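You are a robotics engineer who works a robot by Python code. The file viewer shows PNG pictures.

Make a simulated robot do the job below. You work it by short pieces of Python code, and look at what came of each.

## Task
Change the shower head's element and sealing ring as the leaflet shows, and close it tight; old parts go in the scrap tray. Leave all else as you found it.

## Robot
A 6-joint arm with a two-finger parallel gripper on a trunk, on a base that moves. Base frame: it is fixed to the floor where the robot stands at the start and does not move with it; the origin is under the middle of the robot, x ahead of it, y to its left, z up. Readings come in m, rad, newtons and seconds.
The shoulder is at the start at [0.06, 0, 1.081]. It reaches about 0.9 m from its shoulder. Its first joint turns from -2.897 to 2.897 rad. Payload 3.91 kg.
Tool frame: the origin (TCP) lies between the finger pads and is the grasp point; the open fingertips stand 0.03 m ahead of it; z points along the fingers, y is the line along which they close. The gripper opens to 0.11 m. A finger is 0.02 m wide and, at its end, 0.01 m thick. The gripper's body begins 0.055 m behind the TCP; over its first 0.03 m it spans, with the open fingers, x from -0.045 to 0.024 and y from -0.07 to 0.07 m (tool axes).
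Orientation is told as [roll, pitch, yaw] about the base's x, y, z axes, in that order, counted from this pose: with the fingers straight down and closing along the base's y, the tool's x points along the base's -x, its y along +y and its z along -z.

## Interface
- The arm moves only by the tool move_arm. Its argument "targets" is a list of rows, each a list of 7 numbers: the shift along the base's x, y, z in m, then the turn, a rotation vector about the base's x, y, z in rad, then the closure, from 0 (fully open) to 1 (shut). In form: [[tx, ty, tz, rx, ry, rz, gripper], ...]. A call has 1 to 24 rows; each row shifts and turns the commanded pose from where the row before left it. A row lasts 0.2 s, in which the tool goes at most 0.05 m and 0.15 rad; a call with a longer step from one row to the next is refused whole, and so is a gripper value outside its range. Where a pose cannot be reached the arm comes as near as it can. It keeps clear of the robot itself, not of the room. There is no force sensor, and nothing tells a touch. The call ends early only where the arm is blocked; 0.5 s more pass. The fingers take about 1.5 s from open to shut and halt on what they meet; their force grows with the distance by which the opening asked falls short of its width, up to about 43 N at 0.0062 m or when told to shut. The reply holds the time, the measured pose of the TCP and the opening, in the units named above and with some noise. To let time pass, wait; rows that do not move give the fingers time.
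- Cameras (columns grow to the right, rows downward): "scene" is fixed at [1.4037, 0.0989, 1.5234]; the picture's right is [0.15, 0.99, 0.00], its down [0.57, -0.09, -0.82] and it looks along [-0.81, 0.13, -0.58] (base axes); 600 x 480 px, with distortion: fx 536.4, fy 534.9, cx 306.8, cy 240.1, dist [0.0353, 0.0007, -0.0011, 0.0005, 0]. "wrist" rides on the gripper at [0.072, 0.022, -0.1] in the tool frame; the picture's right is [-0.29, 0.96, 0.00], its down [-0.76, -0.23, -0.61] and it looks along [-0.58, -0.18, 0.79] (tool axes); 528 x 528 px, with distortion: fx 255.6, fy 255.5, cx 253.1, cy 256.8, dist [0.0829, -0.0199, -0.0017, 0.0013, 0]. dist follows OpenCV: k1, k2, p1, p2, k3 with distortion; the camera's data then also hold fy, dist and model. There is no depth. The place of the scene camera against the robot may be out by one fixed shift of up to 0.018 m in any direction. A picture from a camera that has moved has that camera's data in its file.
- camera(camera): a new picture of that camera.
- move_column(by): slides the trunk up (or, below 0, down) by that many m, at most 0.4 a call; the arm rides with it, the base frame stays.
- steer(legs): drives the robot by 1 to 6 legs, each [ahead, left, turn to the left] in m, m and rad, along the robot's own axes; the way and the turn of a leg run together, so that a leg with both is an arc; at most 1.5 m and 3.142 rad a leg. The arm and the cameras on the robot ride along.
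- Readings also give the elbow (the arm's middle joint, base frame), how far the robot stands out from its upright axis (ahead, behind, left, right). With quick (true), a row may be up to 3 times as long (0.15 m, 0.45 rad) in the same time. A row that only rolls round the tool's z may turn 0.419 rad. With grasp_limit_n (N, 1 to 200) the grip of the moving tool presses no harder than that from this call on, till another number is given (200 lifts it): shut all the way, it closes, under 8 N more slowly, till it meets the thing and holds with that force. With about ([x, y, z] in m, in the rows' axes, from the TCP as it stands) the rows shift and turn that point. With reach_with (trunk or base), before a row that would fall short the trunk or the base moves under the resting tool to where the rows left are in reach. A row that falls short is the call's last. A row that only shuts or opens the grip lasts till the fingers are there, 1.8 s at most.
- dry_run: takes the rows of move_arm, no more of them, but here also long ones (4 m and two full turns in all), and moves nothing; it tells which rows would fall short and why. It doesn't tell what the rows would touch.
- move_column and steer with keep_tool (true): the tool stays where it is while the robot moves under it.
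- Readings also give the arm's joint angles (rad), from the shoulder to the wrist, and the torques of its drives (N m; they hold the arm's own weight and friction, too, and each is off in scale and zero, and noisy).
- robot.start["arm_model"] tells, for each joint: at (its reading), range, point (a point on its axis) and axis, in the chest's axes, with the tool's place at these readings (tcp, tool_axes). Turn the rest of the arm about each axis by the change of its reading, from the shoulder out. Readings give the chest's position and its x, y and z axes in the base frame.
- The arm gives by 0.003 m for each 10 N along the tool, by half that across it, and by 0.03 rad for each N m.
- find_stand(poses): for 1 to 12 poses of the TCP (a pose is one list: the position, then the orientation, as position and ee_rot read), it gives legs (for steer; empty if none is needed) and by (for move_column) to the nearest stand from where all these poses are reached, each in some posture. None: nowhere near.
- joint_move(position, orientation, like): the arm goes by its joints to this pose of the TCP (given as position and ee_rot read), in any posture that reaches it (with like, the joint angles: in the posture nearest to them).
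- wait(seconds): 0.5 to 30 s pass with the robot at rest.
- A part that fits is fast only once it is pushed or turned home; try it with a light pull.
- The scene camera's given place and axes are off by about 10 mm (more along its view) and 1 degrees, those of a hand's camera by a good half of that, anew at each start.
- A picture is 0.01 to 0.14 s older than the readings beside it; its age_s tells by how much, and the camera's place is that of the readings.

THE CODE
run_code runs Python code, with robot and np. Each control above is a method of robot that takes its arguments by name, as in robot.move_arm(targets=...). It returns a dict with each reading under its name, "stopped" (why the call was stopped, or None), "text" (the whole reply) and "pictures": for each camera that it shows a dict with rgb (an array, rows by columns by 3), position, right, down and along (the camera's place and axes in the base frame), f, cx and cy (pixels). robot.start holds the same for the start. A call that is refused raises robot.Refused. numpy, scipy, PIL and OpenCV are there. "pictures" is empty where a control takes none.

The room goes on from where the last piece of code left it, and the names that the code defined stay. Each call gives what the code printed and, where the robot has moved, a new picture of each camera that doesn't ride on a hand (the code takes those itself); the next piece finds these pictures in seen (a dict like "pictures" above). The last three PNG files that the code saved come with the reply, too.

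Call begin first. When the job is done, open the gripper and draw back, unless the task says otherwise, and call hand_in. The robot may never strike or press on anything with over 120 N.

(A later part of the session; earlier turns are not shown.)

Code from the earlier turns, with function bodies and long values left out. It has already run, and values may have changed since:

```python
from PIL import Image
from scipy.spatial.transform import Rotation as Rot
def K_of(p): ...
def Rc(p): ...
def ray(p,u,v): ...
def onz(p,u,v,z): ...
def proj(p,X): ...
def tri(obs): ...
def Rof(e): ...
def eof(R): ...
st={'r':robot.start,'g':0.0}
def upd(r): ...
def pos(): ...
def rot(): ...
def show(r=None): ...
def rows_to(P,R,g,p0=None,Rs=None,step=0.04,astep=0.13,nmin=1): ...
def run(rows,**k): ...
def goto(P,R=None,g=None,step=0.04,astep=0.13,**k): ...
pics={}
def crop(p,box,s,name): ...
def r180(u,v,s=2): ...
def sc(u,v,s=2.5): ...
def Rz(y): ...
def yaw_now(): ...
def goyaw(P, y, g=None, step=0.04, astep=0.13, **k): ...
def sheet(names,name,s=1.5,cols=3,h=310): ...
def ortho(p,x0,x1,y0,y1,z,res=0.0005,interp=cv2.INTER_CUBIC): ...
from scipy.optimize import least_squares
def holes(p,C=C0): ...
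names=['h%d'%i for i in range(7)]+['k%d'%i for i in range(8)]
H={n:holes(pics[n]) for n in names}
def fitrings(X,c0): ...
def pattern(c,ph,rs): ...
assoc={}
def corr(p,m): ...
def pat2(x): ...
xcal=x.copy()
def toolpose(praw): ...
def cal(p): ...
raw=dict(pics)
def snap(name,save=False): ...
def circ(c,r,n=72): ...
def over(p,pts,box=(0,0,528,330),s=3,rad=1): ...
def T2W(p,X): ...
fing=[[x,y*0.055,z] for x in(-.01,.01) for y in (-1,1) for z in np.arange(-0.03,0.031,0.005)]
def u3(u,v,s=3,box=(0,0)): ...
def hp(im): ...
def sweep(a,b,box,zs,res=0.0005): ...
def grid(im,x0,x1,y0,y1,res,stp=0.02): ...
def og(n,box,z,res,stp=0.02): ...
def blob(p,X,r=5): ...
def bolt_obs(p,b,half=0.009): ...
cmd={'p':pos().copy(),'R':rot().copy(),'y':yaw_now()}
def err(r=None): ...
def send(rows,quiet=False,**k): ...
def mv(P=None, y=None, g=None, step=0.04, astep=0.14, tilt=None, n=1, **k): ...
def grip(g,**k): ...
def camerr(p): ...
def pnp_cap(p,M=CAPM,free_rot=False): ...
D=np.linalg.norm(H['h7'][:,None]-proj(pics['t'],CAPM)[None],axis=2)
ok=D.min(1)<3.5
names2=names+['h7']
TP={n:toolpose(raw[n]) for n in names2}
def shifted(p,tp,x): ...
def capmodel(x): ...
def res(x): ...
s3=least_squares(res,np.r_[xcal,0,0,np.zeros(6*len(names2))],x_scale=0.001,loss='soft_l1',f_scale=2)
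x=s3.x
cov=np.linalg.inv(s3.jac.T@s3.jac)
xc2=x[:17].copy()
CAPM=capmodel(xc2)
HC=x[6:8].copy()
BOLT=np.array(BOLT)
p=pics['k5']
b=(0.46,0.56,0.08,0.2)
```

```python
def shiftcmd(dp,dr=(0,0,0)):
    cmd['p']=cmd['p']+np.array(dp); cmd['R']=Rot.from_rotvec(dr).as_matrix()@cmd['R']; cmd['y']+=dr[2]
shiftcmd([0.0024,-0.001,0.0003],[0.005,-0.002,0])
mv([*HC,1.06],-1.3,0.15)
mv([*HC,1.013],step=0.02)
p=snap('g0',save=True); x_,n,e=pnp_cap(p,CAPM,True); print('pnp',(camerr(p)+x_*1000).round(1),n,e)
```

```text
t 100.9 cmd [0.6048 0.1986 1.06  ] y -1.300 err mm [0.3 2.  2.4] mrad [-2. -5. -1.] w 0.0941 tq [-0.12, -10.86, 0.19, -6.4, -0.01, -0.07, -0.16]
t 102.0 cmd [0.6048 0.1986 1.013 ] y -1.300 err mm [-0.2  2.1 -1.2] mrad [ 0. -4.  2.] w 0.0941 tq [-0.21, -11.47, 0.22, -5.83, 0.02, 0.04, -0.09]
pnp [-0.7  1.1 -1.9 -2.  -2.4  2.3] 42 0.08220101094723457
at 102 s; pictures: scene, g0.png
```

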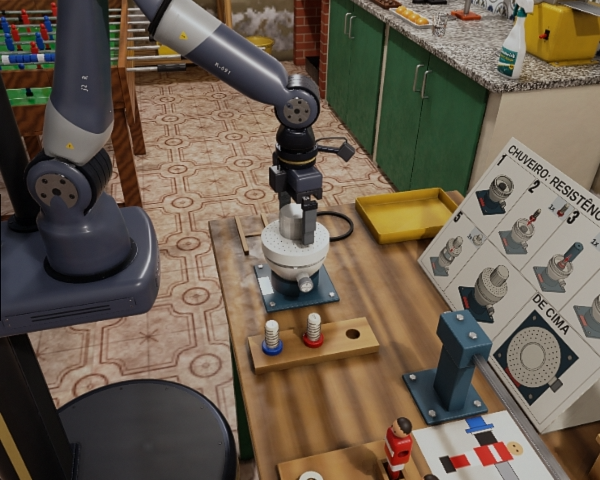

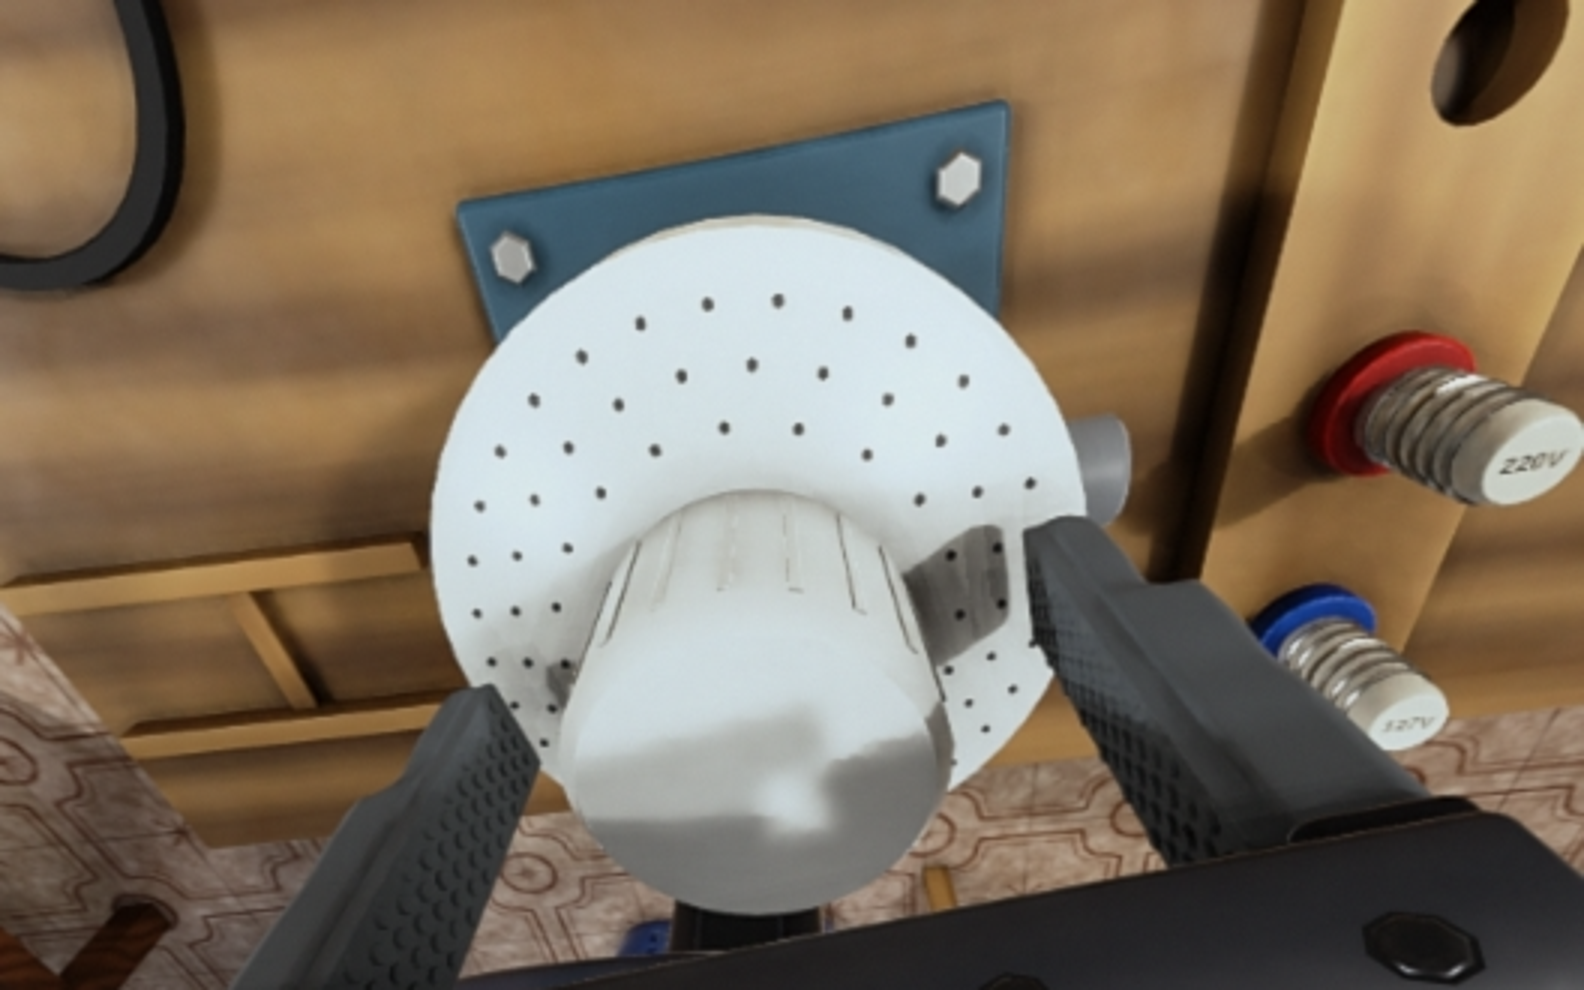

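```python
shiftcmd([-0.0004,0.0008,-0.0005]); mv([*HC,1.013])
grip(1.0); p=snap('u0')
def capfit(p,c0=None):
    # cap centre, height and angle (mod 180 deg) in world from one picture
    c0=np.array([*HC,0.9685]) if c0 is None else np.array(c0,float)
    h=holes(p,c0+[0,0,0.002]); best=None
    def M(x): 
        y=xc2.copy(); y[6:9]=x[:3]; y[9]=x[3]; return pat2(y)
    cand=[]
    for a in np.arange(0,np.pi,0.02):
        D=np.linalg.norm(h[:,None]-proj(p,M(np.r_[c0,a]))[None],axis=2).min(1); cand.append((np.minimum(D,6).mean(),a))
    for _,a in sorted(cand)[:12]:
        x=np.r_[c0,a]
        for it in range(3):
            D=np.linalg.norm(h[:,None]-proj(p,M(x))[None],axis=2); idx=D.argmin(1)
            s=least_squares(lambda x:(proj(p,M(x)[idx])-h).ravel(),x,x_scale=[.001]*3+[.02],loss='soft_l1',f_scale=0.4); x=s.x
        if best is None or s.cost<best.cost: best=s
    return best.x,len(h),np.median(abs(best.fun))
print(capfit(p))
for d in [0.1,0.15,0.25,0.4]:
    mv(y=cmd['y']+d,astep=0.08); p=snap('u1'); print(capfit(p))
sheet(['u0','u1'],'a',cols=2)
```

```text
t 102.5 cmd [0.6048 0.1986 1.013 ] y -1.300 err mm [ 2.5 -1.3 -0.5] mrad [ 0. -4.  2.] w 0.0941 tq [0.29, -11.22, 0.23, -5.81, 0.03, 0.02, -0.16]
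t 103.8 cmd [0.6048 0.1986 1.013 ] y -1.300 err mm [-0.2 -0.9 -0.9] mrad [-2.  1.  4.] w 0.0564 tq [0.98, -11.01, 0.26, -6.39, -0.36, -0.25, -0.18]
(array([0.6038, 0.1989, 0.9684, 0.1066]), 43, np.float64(0.04510452243684426))
t 104.5 cmd [0.6048 0.1986 1.013 ] y -1.200 err mm [-0.1 -0.9 -0.9] mrad [ -1.   1. -18.] w 0.0564 tq [0.77, -11.56, 0.34, -7.0, -0.51, -0.35, -0.52]
(array([0.6048, 0.1993, 0.9699, 0.1871]), 42, np.float64(0.04209221502920002))
t 105.2 cmd [0.6048 0.1986 1.013 ] y -1.050 err mm [-0.1 -0.9 -0.8] mrad [ -3.   1. -14.] w 0.0564 tq [0.9, -11.64, 0.22, -5.93, -0.52, 0.25, -0.43]
(array([0.6056, 0.1979, 0.9712, 0.3411]), 42, np.float64(0.048924368273105756))
t 106.3 cmd [0.6048 0.1986 1.013 ] y -0.800 err mm [ 0.  -0.8 -0.6] mrad [-1. -1. -3.] w 0.0564 tq [0.99, -11.0, 0.18, -5.1, -0.21, 0.18, -0.18]
(array([0.6046, 0.1994, 0.9702, 0.6016]), 42, np.float64(0.045915441390462775))
t 107.5 cmd [0.6048 0.1986 1.013 ] y -0.400 err mm [ 0.1 -0.7 -0.4] mrad [-0. -1. -5.] w 0.0564 tq [-0.44, -12.08, 0.36, -5.78, 0.29, 0.13, -0.16]
(array([0.6055, 0.1979, 0.9705, 0.9979]), 42, np.float64(0.03912794509571427))
at 108 s; pictures: scene, a.png
```

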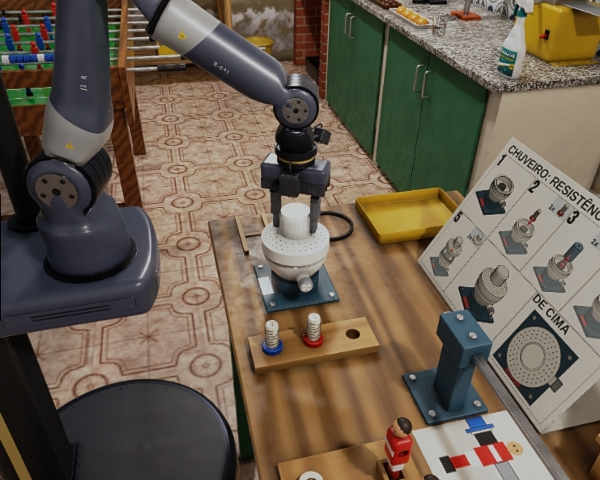

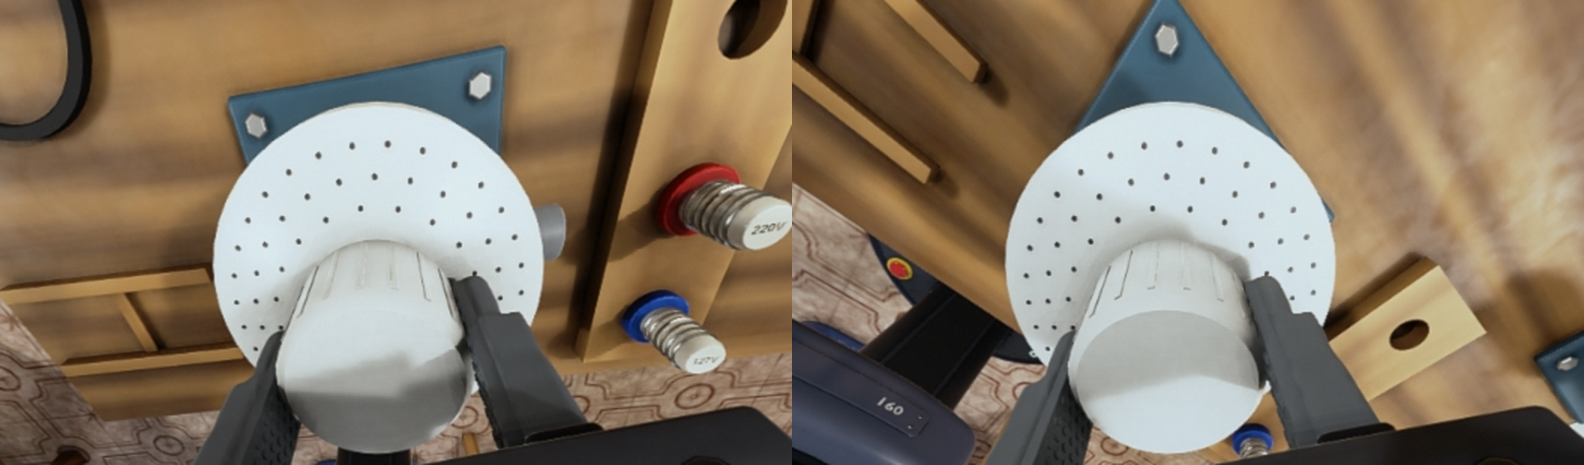

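```python
Y0=-1.3
for y in np.arange(0.2,4.21,0.5):
    mv([*HC,1.013+0.0006*(y-Y0)],y,astep=0.13); print('    z',st['r']['position'][2],'q7',st['r']['joint angles'][6])
p=snap('u2',save=True); print(capfit(p,[*HC,0.972]))
```

```text
t 108.8 cmd [0.6048 0.1986 1.0139] y 0.200 err mm [2.  0.4 0.4] mrad [ 0. -1. -5.] w 0.0564 tq [-0.65, -11.46, 0.26, -5.68, 0.25, 0.42, -0.14]
    z 1.0143 q7 1.218
t 110.0 cmd [0.6048 0.1986 1.0142] y 0.700 err mm [1.9 0.6 0.4] mrad [ 1. -2. -1.] w 0.0564 tq [-0.68, -11.68, 0.29, -5.91, 0.23, 0.29, -0.15]
    z 1.0146 q7 0.714
t 111.2 cmd [0.6048 0.1986 1.0145] y 1.200 err mm [-0.1 -0.3  0.1] mrad [ 3. -1. -4.] w 0.0564 tq [-0.63, -11.74, 0.34, -5.69, 0.21, 0.4, -0.1]
    z 1.0146 q7 0.216
t 112.3 cmd [0.6048 0.1986 1.0148] y 1.700 err mm [-0.3 -0.2  0.2] mrad [ 2. -2. -2.] w 0.0564 tq [-0.77, -11.62, 0.29, -5.62, 0.08, 0.43, -0.1]
    z 1.015 q7 -0.286
t 113.6 cmd [0.6048 0.1986 1.0151] y 2.200 err mm [ 0.7  0.5 -1. ] mrad [ 2.  0. -0.] w 0.0564 tq [0.82, -11.56, 0.24, -4.74, -0.2, 0.89, -0.17]
    z 1.0141 q7 -0.791
t 114.7 cmd [0.6048 0.1986 1.0154] y 2.700 err mm [ 0.5  0.3 -1. ] mrad [-0.  1. -5.] w 0.0564 tq [0.84, -11.58, 0.29, -5.69, -0.23, 0.46, -0.19]
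    z 1.0144 q7 -1.286
t 115.8 cmd [0.6048 0.1986 1.0157] y 3.200 err mm [-0.6 -0.5 -0.4] mrad [ 3.  1. -2.] w 0.0564 tq [0.93, -11.87, 0.27, -5.57, -0.37, 0.32, -0.17]
    z 1.0153 q7 -1.789
t 117.0 cmd [0.6048 0.1986 1.016 ] y 3.700 err mm [-0.5 -0.7 -0.4] mrad [-1.  2. -2.] w 0.0564 tq [0.98, -12.44, 0.3, -6.38, -0.34, 0.44, -0.19]
    z 1.0156 q7 -2.288
t 118.1 cmd [0.6048 0.1986 1.0163] y 4.200 err mm [ 0.5 -0.4 -0.6] mrad [-3.  1. -1.] w 0.0564 tq [1.09, -12.93, 0.3, -8.2, -0.4, -0.18, -0.17]
    z 1.0157 q7 -2.787
(array([0.6047, 0.1993, 0.9742, 2.4591]), 43, np.float64(0.04993737092851802))
at 118 s; pictures: scene, u2.png
```

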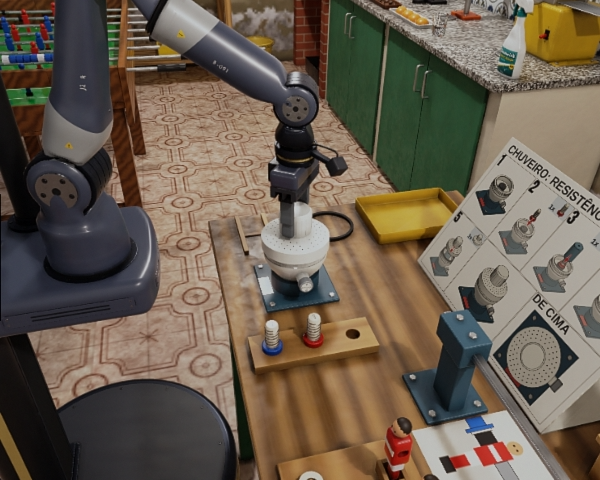

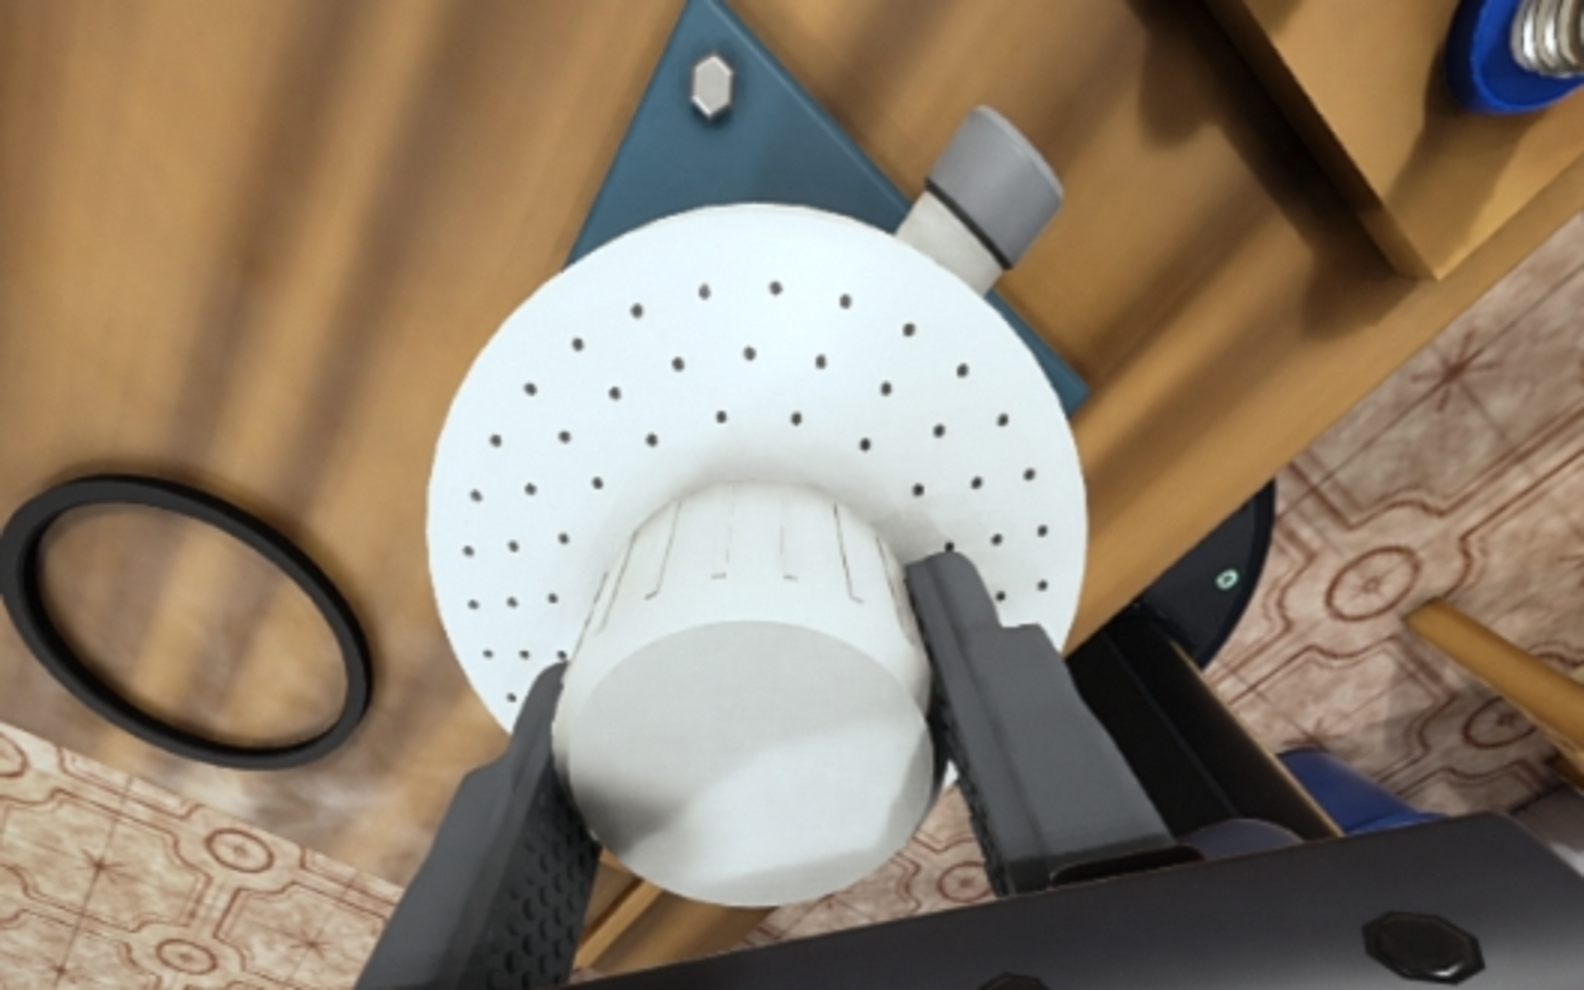

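```python
z0=cmd['p'][2]
mv([*HC,z0+0.004]); print(st['r']['position'])
p=snap('u3'); print(capfit(p,[*HC,0.974]))
```

```text
t 118.6 cmd [0.6048 0.1986 1.0203] y 4.200 err mm [ 0.5 -0.4 -4.6] mrad [-3.  1. -1.] w 0.0564 tq [-0.51, -17.23, 0.16, -9.81, -0.01, 0.23, 0.0]
[0.6053, 0.1982, 1.0157]
(array([0.6047, 0.1993, 0.9742, 2.4595]), 43, np.float64(0.056401602838064946))
at 119 s; pictures: scene
```

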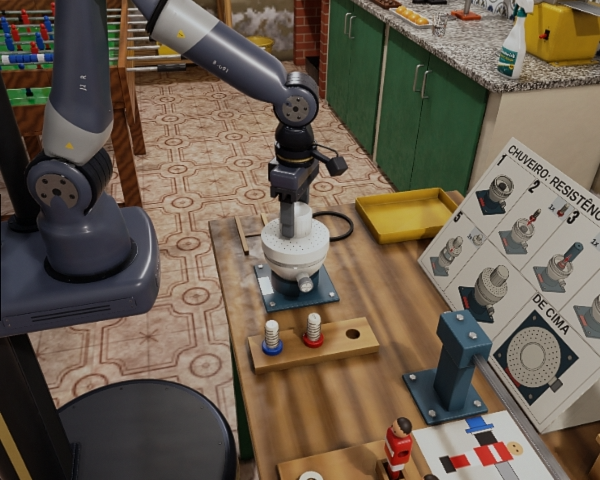

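```python
mv([*HC,1.0163]); grip(0.2)
def spin(y,P=None):
    # pure roll about the tool's z, in faster rows
    n=int(np.ceil(abs(y-cmd['y'])/0.38)); dy=(y-cmd['y'])/n; ax=-cmd['R'][:,2]
    y1=y; r=send([np.r_[0,0,0,ax*dy,st['g']] for i in range(n)]); cmd['y']=y1; return r
spin(-1.3); mv([*HC,1.0165]); grip(1.0)
p=snap('u4'); print(capfit(p,[*HC,0.974])); turned=5.5
for y in np.arange(-0.8,4.21,0.5):
    mv([*HC,1.0165+0.0025+0.0006*(y-Y0)],y,astep=0.13); print('    turned',turned+y-Y0,'z',st['r']['position'][2],'q7',st['r']['joint angles'][6])
    if y>-0.5 and st['r']['joint torques'][1]>-12.5 and err()[2]>-0.001: break
p=snap('u5'); print(capfit(p,[*HC,0.977]))
```

```text
t 119.0 cmd [0.6048 0.1986 1.0163] y 4.200 err mm [ 0.5 -0.4 -0.6] mrad [-3.  1. -1.] w 0.0564 tq [-0.43, -12.48, 0.27, -7.78, 0.28, -0.03, -0.05]
t 119.8 cmd [0.6048 0.1986 1.0163] y 4.200 err mm [-0.8  0.6  1.3] mrad [-3.  1. -1.] w 0.0884 tq [0.18, -10.52, 0.18, -5.8, 0.01, -0.01, -0.1]
t 123.3 cmd [0.6048 0.1986 1.0163] y -1.300 err mm [ 0.  -0.8  0.9] mrad [-1. -1. -4.] w 0.0884 tq [-0.35, -10.78, 0.24, -6.52, 0.0, 0.01, -0.07]
t 123.8 cmd [0.6048 0.1986 1.0165] y -1.300 err mm [0.4 0.9 1.2] mrad [-4. -1. -1.] w 0.0884 tq [-0.18, -11.39, 0.24, -5.93, 0.03, -0.05, -0.1]
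t 125.1 cmd [0.6048 0.1986 1.0165] y -1.300 err mm [-0.6 -0.4  2.7] mrad [-3. -3. -1.] w 0.0568 tq [-0.51, -10.71, 0.34, -4.83, 0.33, 0.33, -0.16]
(array([0.6046, 0.1981, 0.9738, 2.4581]), 43, np.float64(0.03475870275430282))
t 126.3 cmd [0.6048 0.1986 1.0193] y -0.800 err mm [-0.5 -0.4  0.2] mrad [-2. -3. -5.] w 0.0568 tq [-1.46, -13.32, 0.33, -7.27, 0.84, 0.25, -0.16]
    turned 6.0 z 1.0195 q7 2.224
t 127.4 cmd [0.6048 0.1986 1.0196] y -0.300 err mm [ 0.7 -0.2  0.5] mrad [ 3. -4.  0.] w 0.0568 tq [-0.77, -13.11, 0.3, -8.26, 0.19, -0.41, -0.14]
    turned 6.5 z 1.0201 q7 1.714
t 128.5 cmd [0.6048 0.1986 1.0199] y 0.200 err mm [ 0.7 -0.1  0.6] mrad [ 3. -4. -1.] w 0.0568 tq [-0.43, -13.1, 0.25, -8.46, 0.12, -0.42, -0.18]
    turned 7.0 z 1.0205 q7 1.215
t 129.6 cmd [0.6048 0.1986 1.0202] y 0.700 err mm [ 0.2 -0.1  0.1] mrad [ 3. -2.  2.] w 0.0568 tq [-0.44, -13.91, 0.23, -9.31, 0.2, -0.38, -0.13]
    turned 7.5 z 1.0203 q7 0.71
t 130.7 cmd [0.6048 0.1986 1.0205] y 1.200 err mm [ 0.2 -0.   0.1] mrad [ 4.  1. -2.] w 0.0568 tq [0.84, -13.98, 0.37, -8.48, -0.4, -0.02, -0.2]
    turned 8.0 z 1.0206 q7 0.211
t 132.0 cmd [0.6048 0.1986 1.0208] y 1.700 err mm [ 0.8  0.7 -1. ] mrad [ 3.  1. -1.] w 0.0568 tq [-0.77, -13.8, 0.18, -7.97, 0.2, 0.25, -0.12]
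    turned 8.5 z 1.0198 q7 -0.29
t 133.1 cmd [0.6048 0.1986 1.0211] y 2.200 err mm [ 0.8  0.7 -1. ] mrad [1. 3. 1.] w 0.0568 tq [1.19, -13.09, 0.34, -7.24, -0.2, 0.17, -0.13]
    turned 9.0 z 1.0201 q7 -0.794
t 134.2 cmd [0.6048 0.1986 1.0214] y 2.700 err mm [ 1.4  0.3 -0.1] mrad [-1.  3. -1.] w 0.0568 tq [-0.21, -13.71, 0.27, -7.89, 0.15, 0.31, -0.15]
    turned 9.5 z 1.0213 q7 -1.292
t 135.3 cmd [0.6048 0.1986 1.0217] y 3.200 err mm [ 1.4  0.3 -0.1] mrad [-2.  4. -2.] w 0.0568 tq [-0.51, -13.89, 0.2, -7.98, 0.25, 0.13, -0.15]
    turned 10.0 z 1.0216 q7 -1.787
t 136.5 cmd [0.6048 0.1986 1.022 ] y 3.700 err mm [-1.  -0.2 -0.7] mrad [-4.  3. -6.] w 0.0568 tq [0.76, -15.24, 0.18, -10.18, -0.26, -0.4, -0.17]
    turned 10.5 z 1.0213 q7 -2.286
t 137.7 cmd [0.6048 0.1986 1.0223] y 4.200 err mm [-1.  -0.2 -0.7] mrad [-2.  1. -3.] w 0.0568 tq [0.71, -13.46, 0.3, -9.58, -0.24, -0.44, -0.17]
    turned 11.0 z 1.0216 q7 -2.784
(array([0.6034, 0.1978, 0.9761, 1.6732]), 43, np.float64(0.038493022808992805))
at 138 s; pictures: scene
```

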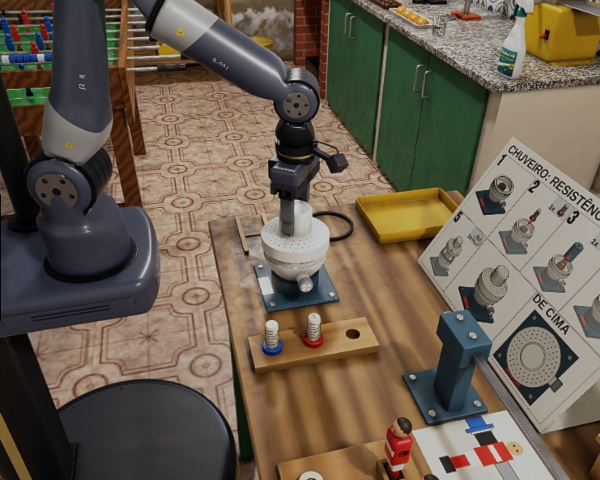

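```python
z0=cmd['p'][2]
mv([*HC,z0+0.003]); print(st['r']['position'])
p=snap('u6'); print(capfit(p,[*HC,0.977]))
```

```text
t 138.1 cmd [0.6048 0.1986 1.0253] y 4.200 err mm [-1.  -0.2 -3.7] mrad [-2.  1. -1.] w 0.0568 tq [-0.72, -17.34, 0.34, -10.45, 0.09, 0.18, -0.03]
[0.6038, 0.1984, 1.0216]
(array([0.6034, 0.1978, 0.9761, 1.6742]), 45, np.float64(0.05505532507480382))
at 138 s; pictures: scene
```

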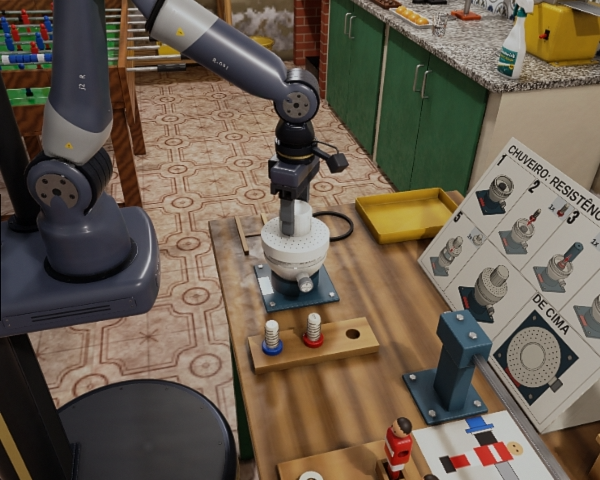

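```python
mv([*HC,1.021]); grip(0.2); spin(-1.3); mv([*HC,1.020]); grip(1.0)
p=snap('u7'); print(capfit(p,[*HC,0.976])); turned=11.0
for y in np.arange(-1.0,4.21,0.3):
    mv([*HC,1.020+0.005+0.0006*(y-Y0)],y,astep=0.13); print('    turned %.2f'%(turned+y-Y0),'z',st['r']['position'][2])
    if y>-0.9 and st['r']['joint torques'][1]>-12.8 and err()[2]>-0.0015: break
p=snap('u8'); print(capfit(p,[*HC,0.980]))
```

```text
t 138.6 cmd [0.6048 0.1986 1.021 ] y 4.200 err mm [-1.  -0.2  0.6] mrad [-2.  1. -3.] w 0.0568 tq [0.82, -12.91, 0.28, -9.28, -0.2, -0.54, -0.1]
t 139.4 cmd [0.6048 0.1986 1.021 ] y 4.200 err mm [0.6 0.2 2.6] mrad [-0.  0. -3.] w 0.0876 tq [-0.05, -10.53, 0.29, -5.93, 0.0, 0.05, -0.08]
t 142.9 cmd [0.6048 0.1986 1.021 ] y -1.300 err mm [0.3 1.  1.8] mrad [-6.  7. -4.] w 0.0876 tq [-0.4, -10.97, 0.24, -6.44, -0.04, 0.11, -0.15]
t 143.3 cmd [0.6048 0.1986 1.02  ] y -1.300 err mm [0.3 0.6 2.5] mrad [-5.  5.  3.] w 0.0876 tq [-0.04, -10.94, 0.33, -6.07, 0.03, -0.08, -0.16]
t 144.6 cmd [0.6048 0.1986 1.02  ] y -1.300 err mm [ 0.5 -0.6  1.3] mrad [-1.  4. -7.] w 0.0563 tq [-0.54, -10.44, 0.22, -6.55, 0.31, -0.27, -0.07]
(array([0.6042, 0.1975, 0.9764, 1.6759]), 42, np.float64(0.041095048864569605))
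t 145.6 cmd [0.6048 0.1986 1.0252] y -1.000 err mm [ 0.4 -0.6 -3.6] mrad [-3.  3. -3.] w 0.0563 tq [-0.66, -15.57, 0.26, -10.44, 0.29, -0.43, -0.2]
    turned 11.30 z 1.0216
t 146.4 cmd [0.6048 0.1986 1.0254] y -0.700 err mm [ 0.4 -0.6 -3.7] mrad [-4.  0. -8.] w 0.0563 tq [-0.78, -16.34, 0.24, -10.13, 0.28, 0.1, -0.17]
    turned 11.60 z 1.0217
t 147.4 cmd [0.6048 0.1986 1.0255] y -0.400 err mm [ 0.   0.9 -3.4] mrad [-5. -1. -8.] w 0.0563 tq [1.03, -16.12, 0.21, -10.29, -0.34, 0.12, -0.19]
    turned 11.90 z 1.0221
t 148.4 cmd [0.6048 0.1986 1.0257] y -0.100 err mm [ 0.   0.9 -3.4] mrad [-4. -2. -4.] w 0.0563 tq [0.99, -17.14, 0.46, -11.76, -0.41, -0.35, -0.19]
    turned 12.20 z 1.0223
t 149.3 cmd [0.6048 0.1986 1.0259] y 0.200 err mm [ 0.   0.9 -3.4] mrad [-4. -3. -7.] w 0.0563 tq [0.0, -17.07, 0.25, -11.9, 0.16, -0.4, -0.17]
    turned 12.50 z 1.0225
t 150.5 cmd [0.6048 0.1986 1.0261] y 0.500 err mm [-0.2  0.1  2.8] mrad [ 4. -5. -4.] w 0.0549 tq [1.21, -10.23, 0.19, -5.43, -0.31, 0.29, -0.18]
    turned 12.80 z 1.0289
(array([0.605 , 0.1984, 0.9761, 0.2479]), 45, np.float64(0.03413398538319257))
at 151 s; pictures: scene
```

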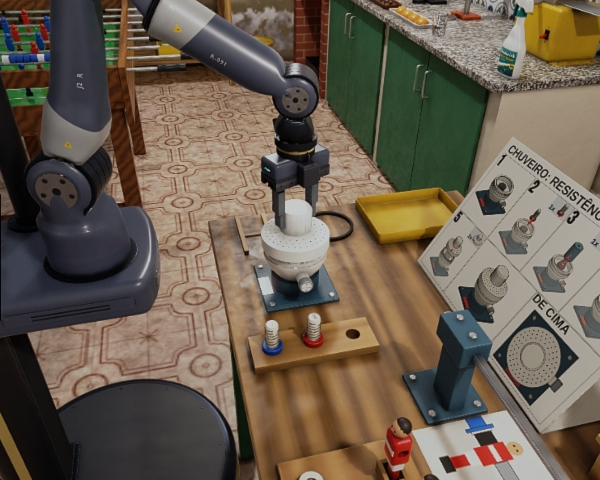

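```python
p=snap('u9'); print(capfit(p,[*HC,0.977]), camerr(p))
sheet(['u7','u9'],'a',cols=2)
s_=robot.camera(camera='scene')['pictures']['scene']; crop(s_,(240,150,360,320),6,'b')
```

```text
(array([0.605 , 0.1984, 0.9761, 0.2479]), 45, np.float64(0.03807447573792899)) [ 0.3116 -0.5149  1.4197  2.1814 -3.6215 -3.6539]
at 151 s; pictures: a.png, b.png
```

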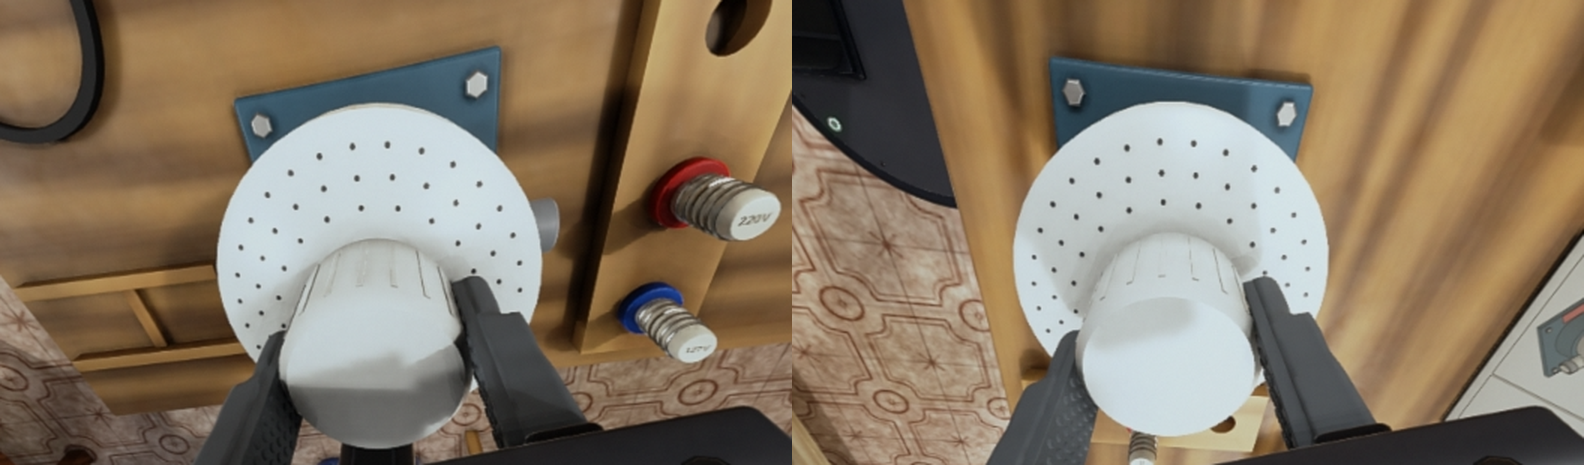

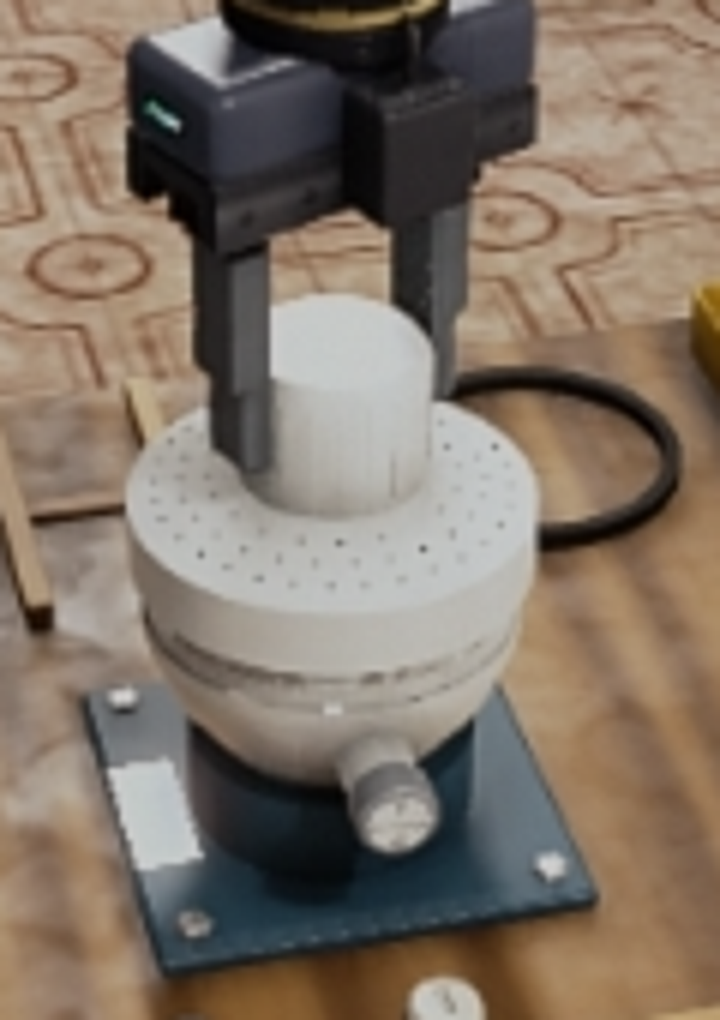

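```python
grip(0.2); mv([*HC,1.019]); grip(1.0)
p=snap('v0'); print(capfit(p,[*HC,0.976]))
for dz in (0.003,0.005):
    mv([*HC,1.019+dz]); p=snap('v1'); print(capfit(p,[*HC,0.976+dz/2]))
```

```text
t 151.3 cmd [0.6048 0.1986 1.0261] y 0.500 err mm [0.4 0.1 1.9] mrad [ 4. -5. -4.] w 0.0882 tq [0.02, -10.97, 0.31, -6.31, 0.06, 0.01, -0.08]
t 152.1 cmd [0.6048 0.1986 1.019 ] y 0.500 err mm [-0.8  0.4  2.3] mrad [ 4. -5. -4.] w 0.0882 tq [-0.25, -10.59, 0.28, -6.32, 0.02, -0.06, -0.08]
t 153.4 cmd [0.6048 0.1986 1.019 ] y 0.500 err mm [-0.8  0.3  2.3] mrad [ 0. -7. -5.] w 0.0555 tq [-0.56, -10.65, 0.24, -6.61, 0.21, -0.17, -0.05]
(array([0.6051, 0.1985, 0.9777, 0.2448]), 42, np.float64(0.04369172031050539))
t 153.8 cmd [0.6048 0.1986 1.022 ] y 0.500 err mm [-0.8  0.3 -0.6] mrad [ 0. -7. -5.] w 0.0555 tq [1.04, -14.23, 0.25, -8.72, -0.08, 0.01, -0.18]
(array([0.6051, 0.1985, 0.9777, 0.2448]), 42, np.float64(0.03687175102253093))
t 154.3 cmd [0.6048 0.1986 1.024 ] y 0.500 err mm [ 1.1 -1.1  1.5] mrad [ 0. -7. -5.] w 0.0555 tq [-0.26, -10.59, 0.29, -6.48, -0.03, 0.08, -0.09]
(array([0.6051, 0.1982, 0.9818, 0.2444]), 43, np.float64(0.04167366288433527))
at 154 s; pictures: scene
```

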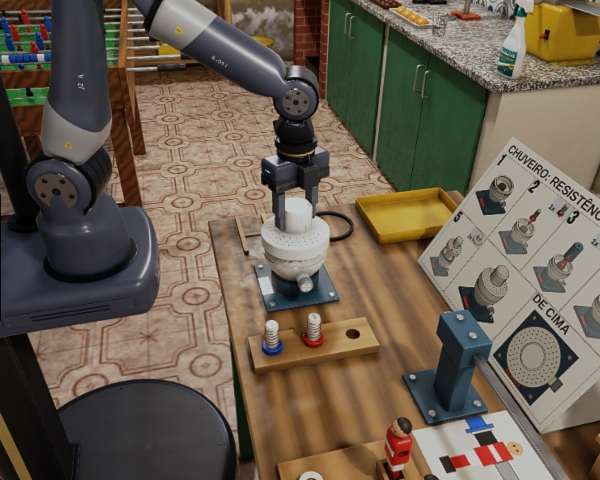

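```python
mv([*HC,1.05],step=0.008)
s_=robot.camera(camera='scene')['pictures']['scene']; crop(s_,(240,130,360,320),5,'a')
mv([*HC,1.12],step=0.012)
s_=robot.camera(camera='scene')['pictures']['scene']; crop(s_,(240,130,360,320),5,'b')
p=snap('v2'); cf=capfit(p,[*HC,1.077]); print(cf, p['tp'])
CAPOFF=cf[0][:3]-p['tp']; print(CAPOFF)
```

```text
t 155.5 cmd [0.6048 0.1986 1.05  ] y 0.500 err mm [0.7 0.1 2.4] mrad [-2. -6. -5.] w 0.0555 tq [0.38, -11.07, 0.23, -6.88, 0.1, 0.09, -0.14]
t 157.1 cmd [0.6048 0.1986 1.12  ] y 0.500 err mm [0.8 1.2 4. ] mrad [ 0. -7. -5.] w 0.0555 tq [0.41, -9.81, 0.34, -7.65, 0.04, 0.1, -0.15]
(array([0.6062, 0.1997, 1.0803, 0.244 ]), 43, np.float64(0.04837985132402878)) [0.6062 0.1995 1.1238]
[-0.      0.0002 -0.0435]
at 157 s; pictures: scene, a.png, b.png
```

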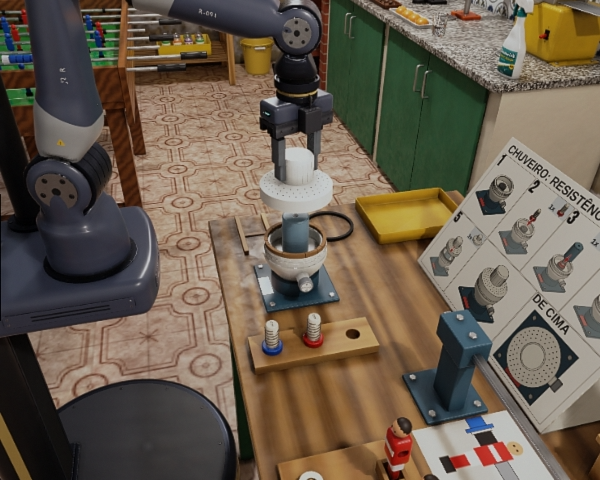

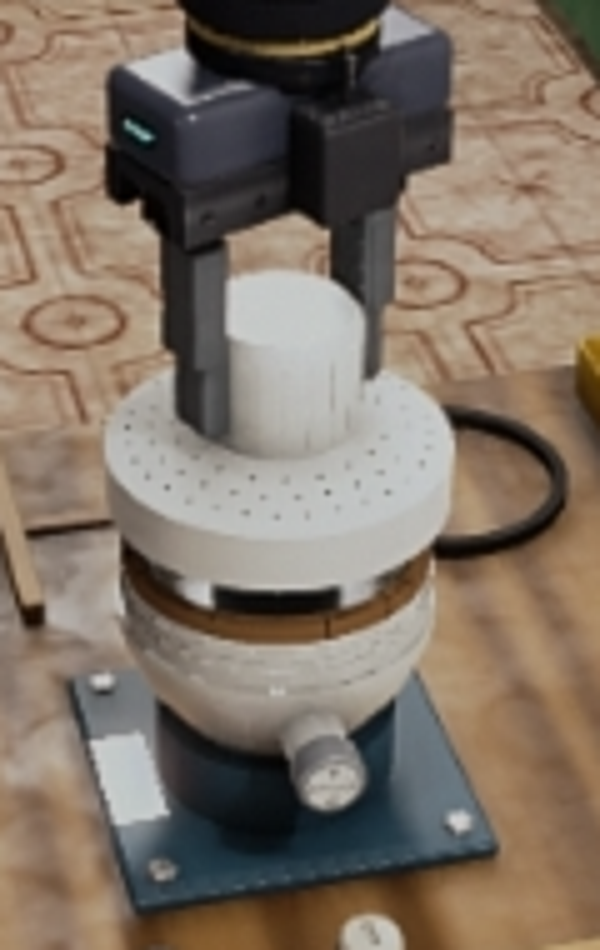

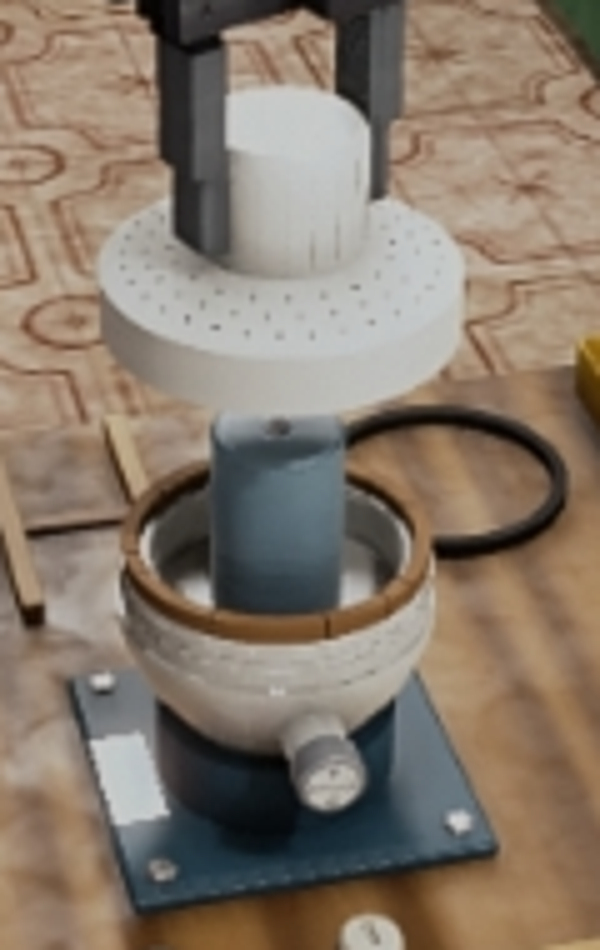

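```python
shiftcmd([0.0005,0.0003,0.0028],[0,-0.004,-0.003])
REST=np.array([0.4234,0.1334])
mv([*REST,1.12],1.0)
mv([*REST,0.97],step=0.03)
mv([*REST,0.94],step=0.015)
p=snap('v3',save=True)
for z in np.arange(0.936,0.921,-0.002):
    mv([*REST,z]); 
    if err()[2]>0.0025: break
```

```text
t 159.2 cmd [0.4234 0.1334 1.12  ] y 1.000 err mm [-0.3  0.8 -0.3] mrad [-2. -3. -5.] w 0.0555 tq [0.58, -8.18, 0.29, -7.62, 0.01, 0.08, -0.16]
t 160.9 cmd [0.4234 0.1334 0.97  ] y 1.000 err mm [ 1.3 -0.5 -0.3] mrad [-1. -2. -5.] w 0.0555 tq [0.38, -10.1, 0.27, -5.1, 0.05, -0.06, -0.16]
t 161.7 cmd [0.4234 0.1334 0.94  ] y 1.000 err mm [ 1.2 -1.2 -0.6] mrad [-2. -3. -5.] w 0.0555 tq [0.05, -11.21, 0.22, -4.46, 0.03, 0.11, -0.1]
t 162.3 cmd [0.4234 0.1334 0.936 ] y 1.000 err mm [ 0.5 -1.   0.3] mrad [-3. -1. -5.] w 0.0555 tq [0.12, -10.68, 0.27, -4.62, 0.01, 0.08, -0.08]
t 163.0 cmd [0.4234 0.1334 0.934 ] y 1.000 err mm [ 1.5 -0.6  0.2] mrad [-2. -3. -5.] w 0.0555 tq [0.47, -10.65, 0.28, -4.75, 0.12, -0.04, -0.16]
t 163.6 cmd [0.4234 0.1334 0.932 ] y 1.000 err mm [ 0.6 -0.1 -0.1] mrad [ 0. -4. -5.] w 0.0555 tq [-0.19, -10.8, 0.19, -4.06, 0.05, -0.04, -0.11]
t 163.9 cmd [0.4234 0.1334 0.93  ] y 1.000 err mm [ 0.7 -0.1  1.8] mrad [ 2. -4. -5.] w 0.0555 tq [0.13, -9.12, 0.33, -3.52, -0.08, -0.16, -0.11]
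t 164.3 cmd [0.4234 0.1334 0.928 ] y 1.000 err mm [ 0.7 -0.1  3.7] mrad [ 3. -4. -5.] w 0.0555 tq [0.6, -7.18, 0.19, -3.01, -0.23, -0.2, -0.01]
at 164 s; pictures: scene, v3.png
```

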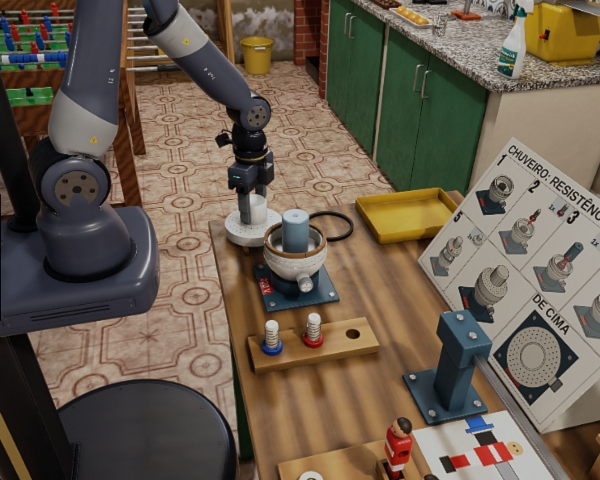

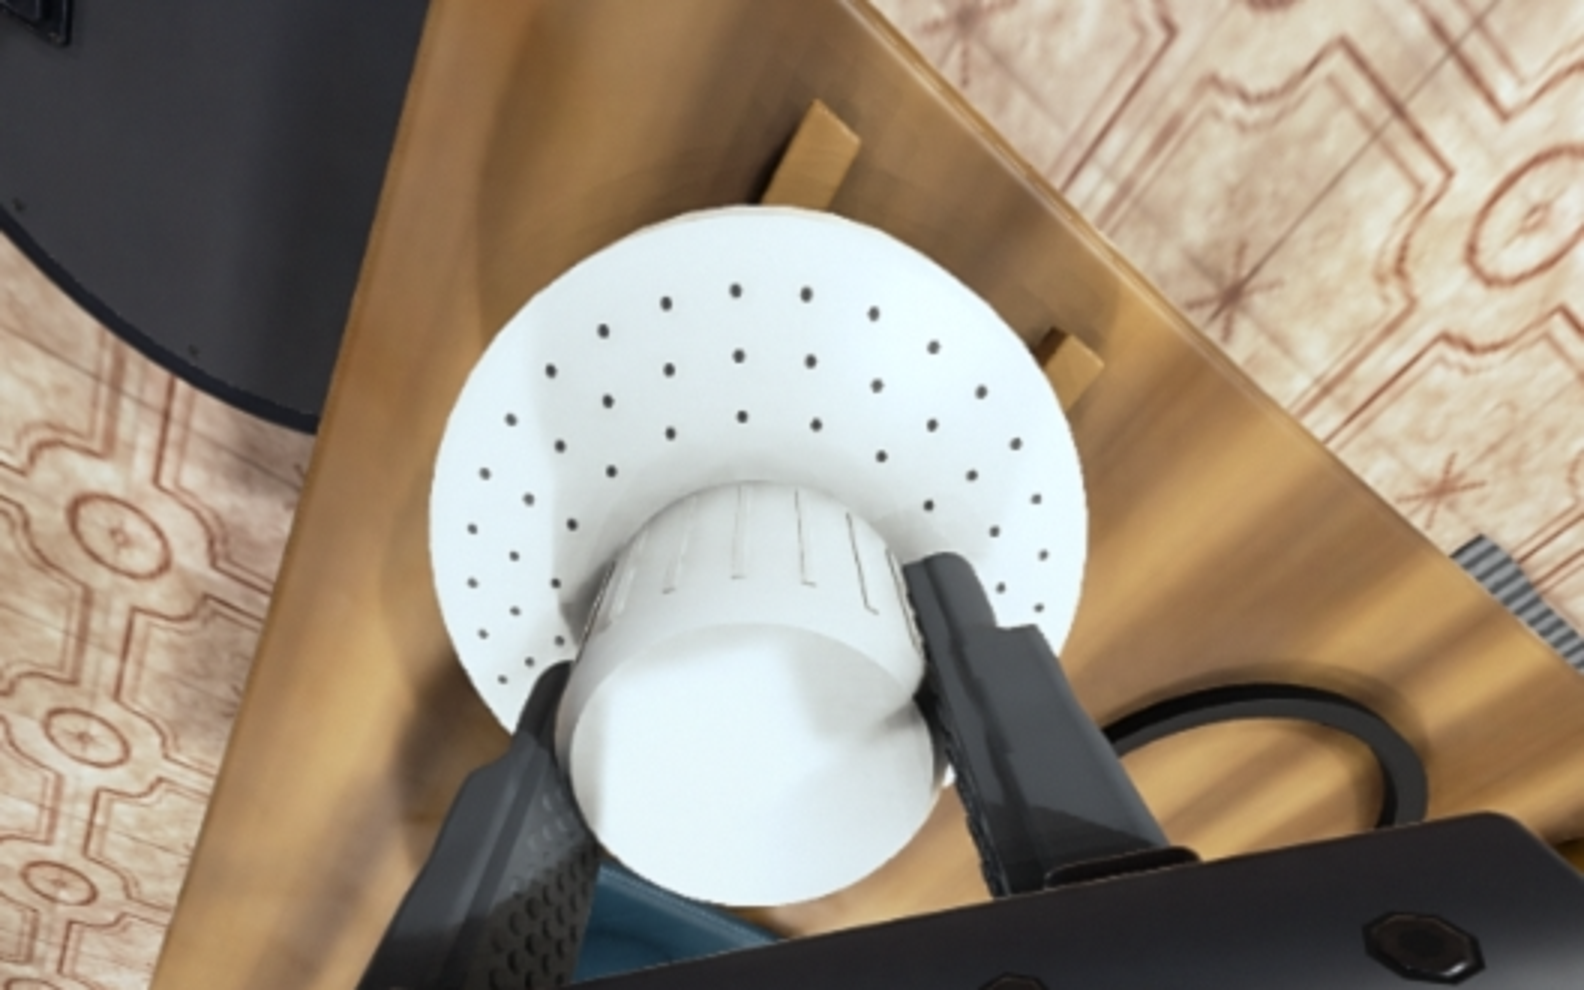

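```python
mv([*REST,0.931]); grip(0.1)
p=snap('v4'); print(capfit(p,[*REST,0.888]))
mv([*REST,1.08],g=0.0,step=0.03)
for i,y in enumerate([1.0,2.2,3.4,-0.2]):
    mv([*HC,1.07],y); p=snap('m%d'%i); print(camerr(p).round(1))
sheet(['m0','m1','m2','m3'],'a',cols=2)
```

```text
t 164.7 cmd [0.4234 0.1334 0.931 ] y 1.000 err mm [0.6 0.  0.8] mrad [ 2. -4. -5.] w 0.0555 tq [-0.69, -9.97, 0.13, -4.53, 0.2, -0.05, -0.13]
t 165.7 cmd [0.4234 0.1334 0.931 ] y 1.000 err mm [ 0.7 -0.5  0.5] mrad [-6. -2.  4.] w 0.0992 tq [0.1, -11.17, 0.3, -4.25, 0.1, 0.02, -0.14]
(array([0.4231, 0.1329, 0.8885, 0.744 ]), 52, np.float64(0.06172396651179923))
t 167.2 cmd [0.4234 0.1334 1.08  ] y 1.000 err mm [ 4.7 -1.9 -0.3] mrad [ 5.  2. -4.] w 0.1101 tq [-0.44, -7.5, 0.29, -7.18, 0.0, 0.1, -0.08]
t 169.4 cmd [0.6048 0.1986 1.07  ] y 1.000 err mm [ 1.   0.2 -0.5] mrad [ 4.  1. -4.] w 0.1101 tq [-0.43, -10.63, 0.35, -6.63, 0.05, -0.07, -0.08]
[ 1.3  0.2 -0.   1.3  1.7 -3.3]
t 171.6 cmd [0.6048 0.1986 1.07  ] y 2.200 err mm [-0.1 -0.3  0.5] mrad [0. 0. 1.] w 0.1101 tq [-0.21, -9.84, 0.24, -6.92, -0.02, 0.03, -0.06]
[-0.8 -0.3  0.6 -2.5 -0.1 -0.1]
t 173.9 cmd [0.6048 0.1986 1.07  ] y 3.400 err mm [-0.5 -0.9 -0.4] mrad [ 5. -6.  3.] w 0.1101 tq [-0.11, -10.43, 0.31, -6.55, -0.02, 0.0, -0.08]
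[ 0.3 -2.1  0.4  3.9 -6.8  3.7]
t 179.9 cmd [0.6048 0.1986 1.07  ] y -0.200 err mm [-0.6 -0.5 -0.1] mrad [ 1.  1. -3.] w 0.1101 tq [-0.66, -9.69, 0.28, -7.03, 0.06, -0.09, -0.08]
[-0.7 -1.3  0.3  2.1 -1.  -3.4]
at 180 s; pictures: scene, a.png
```

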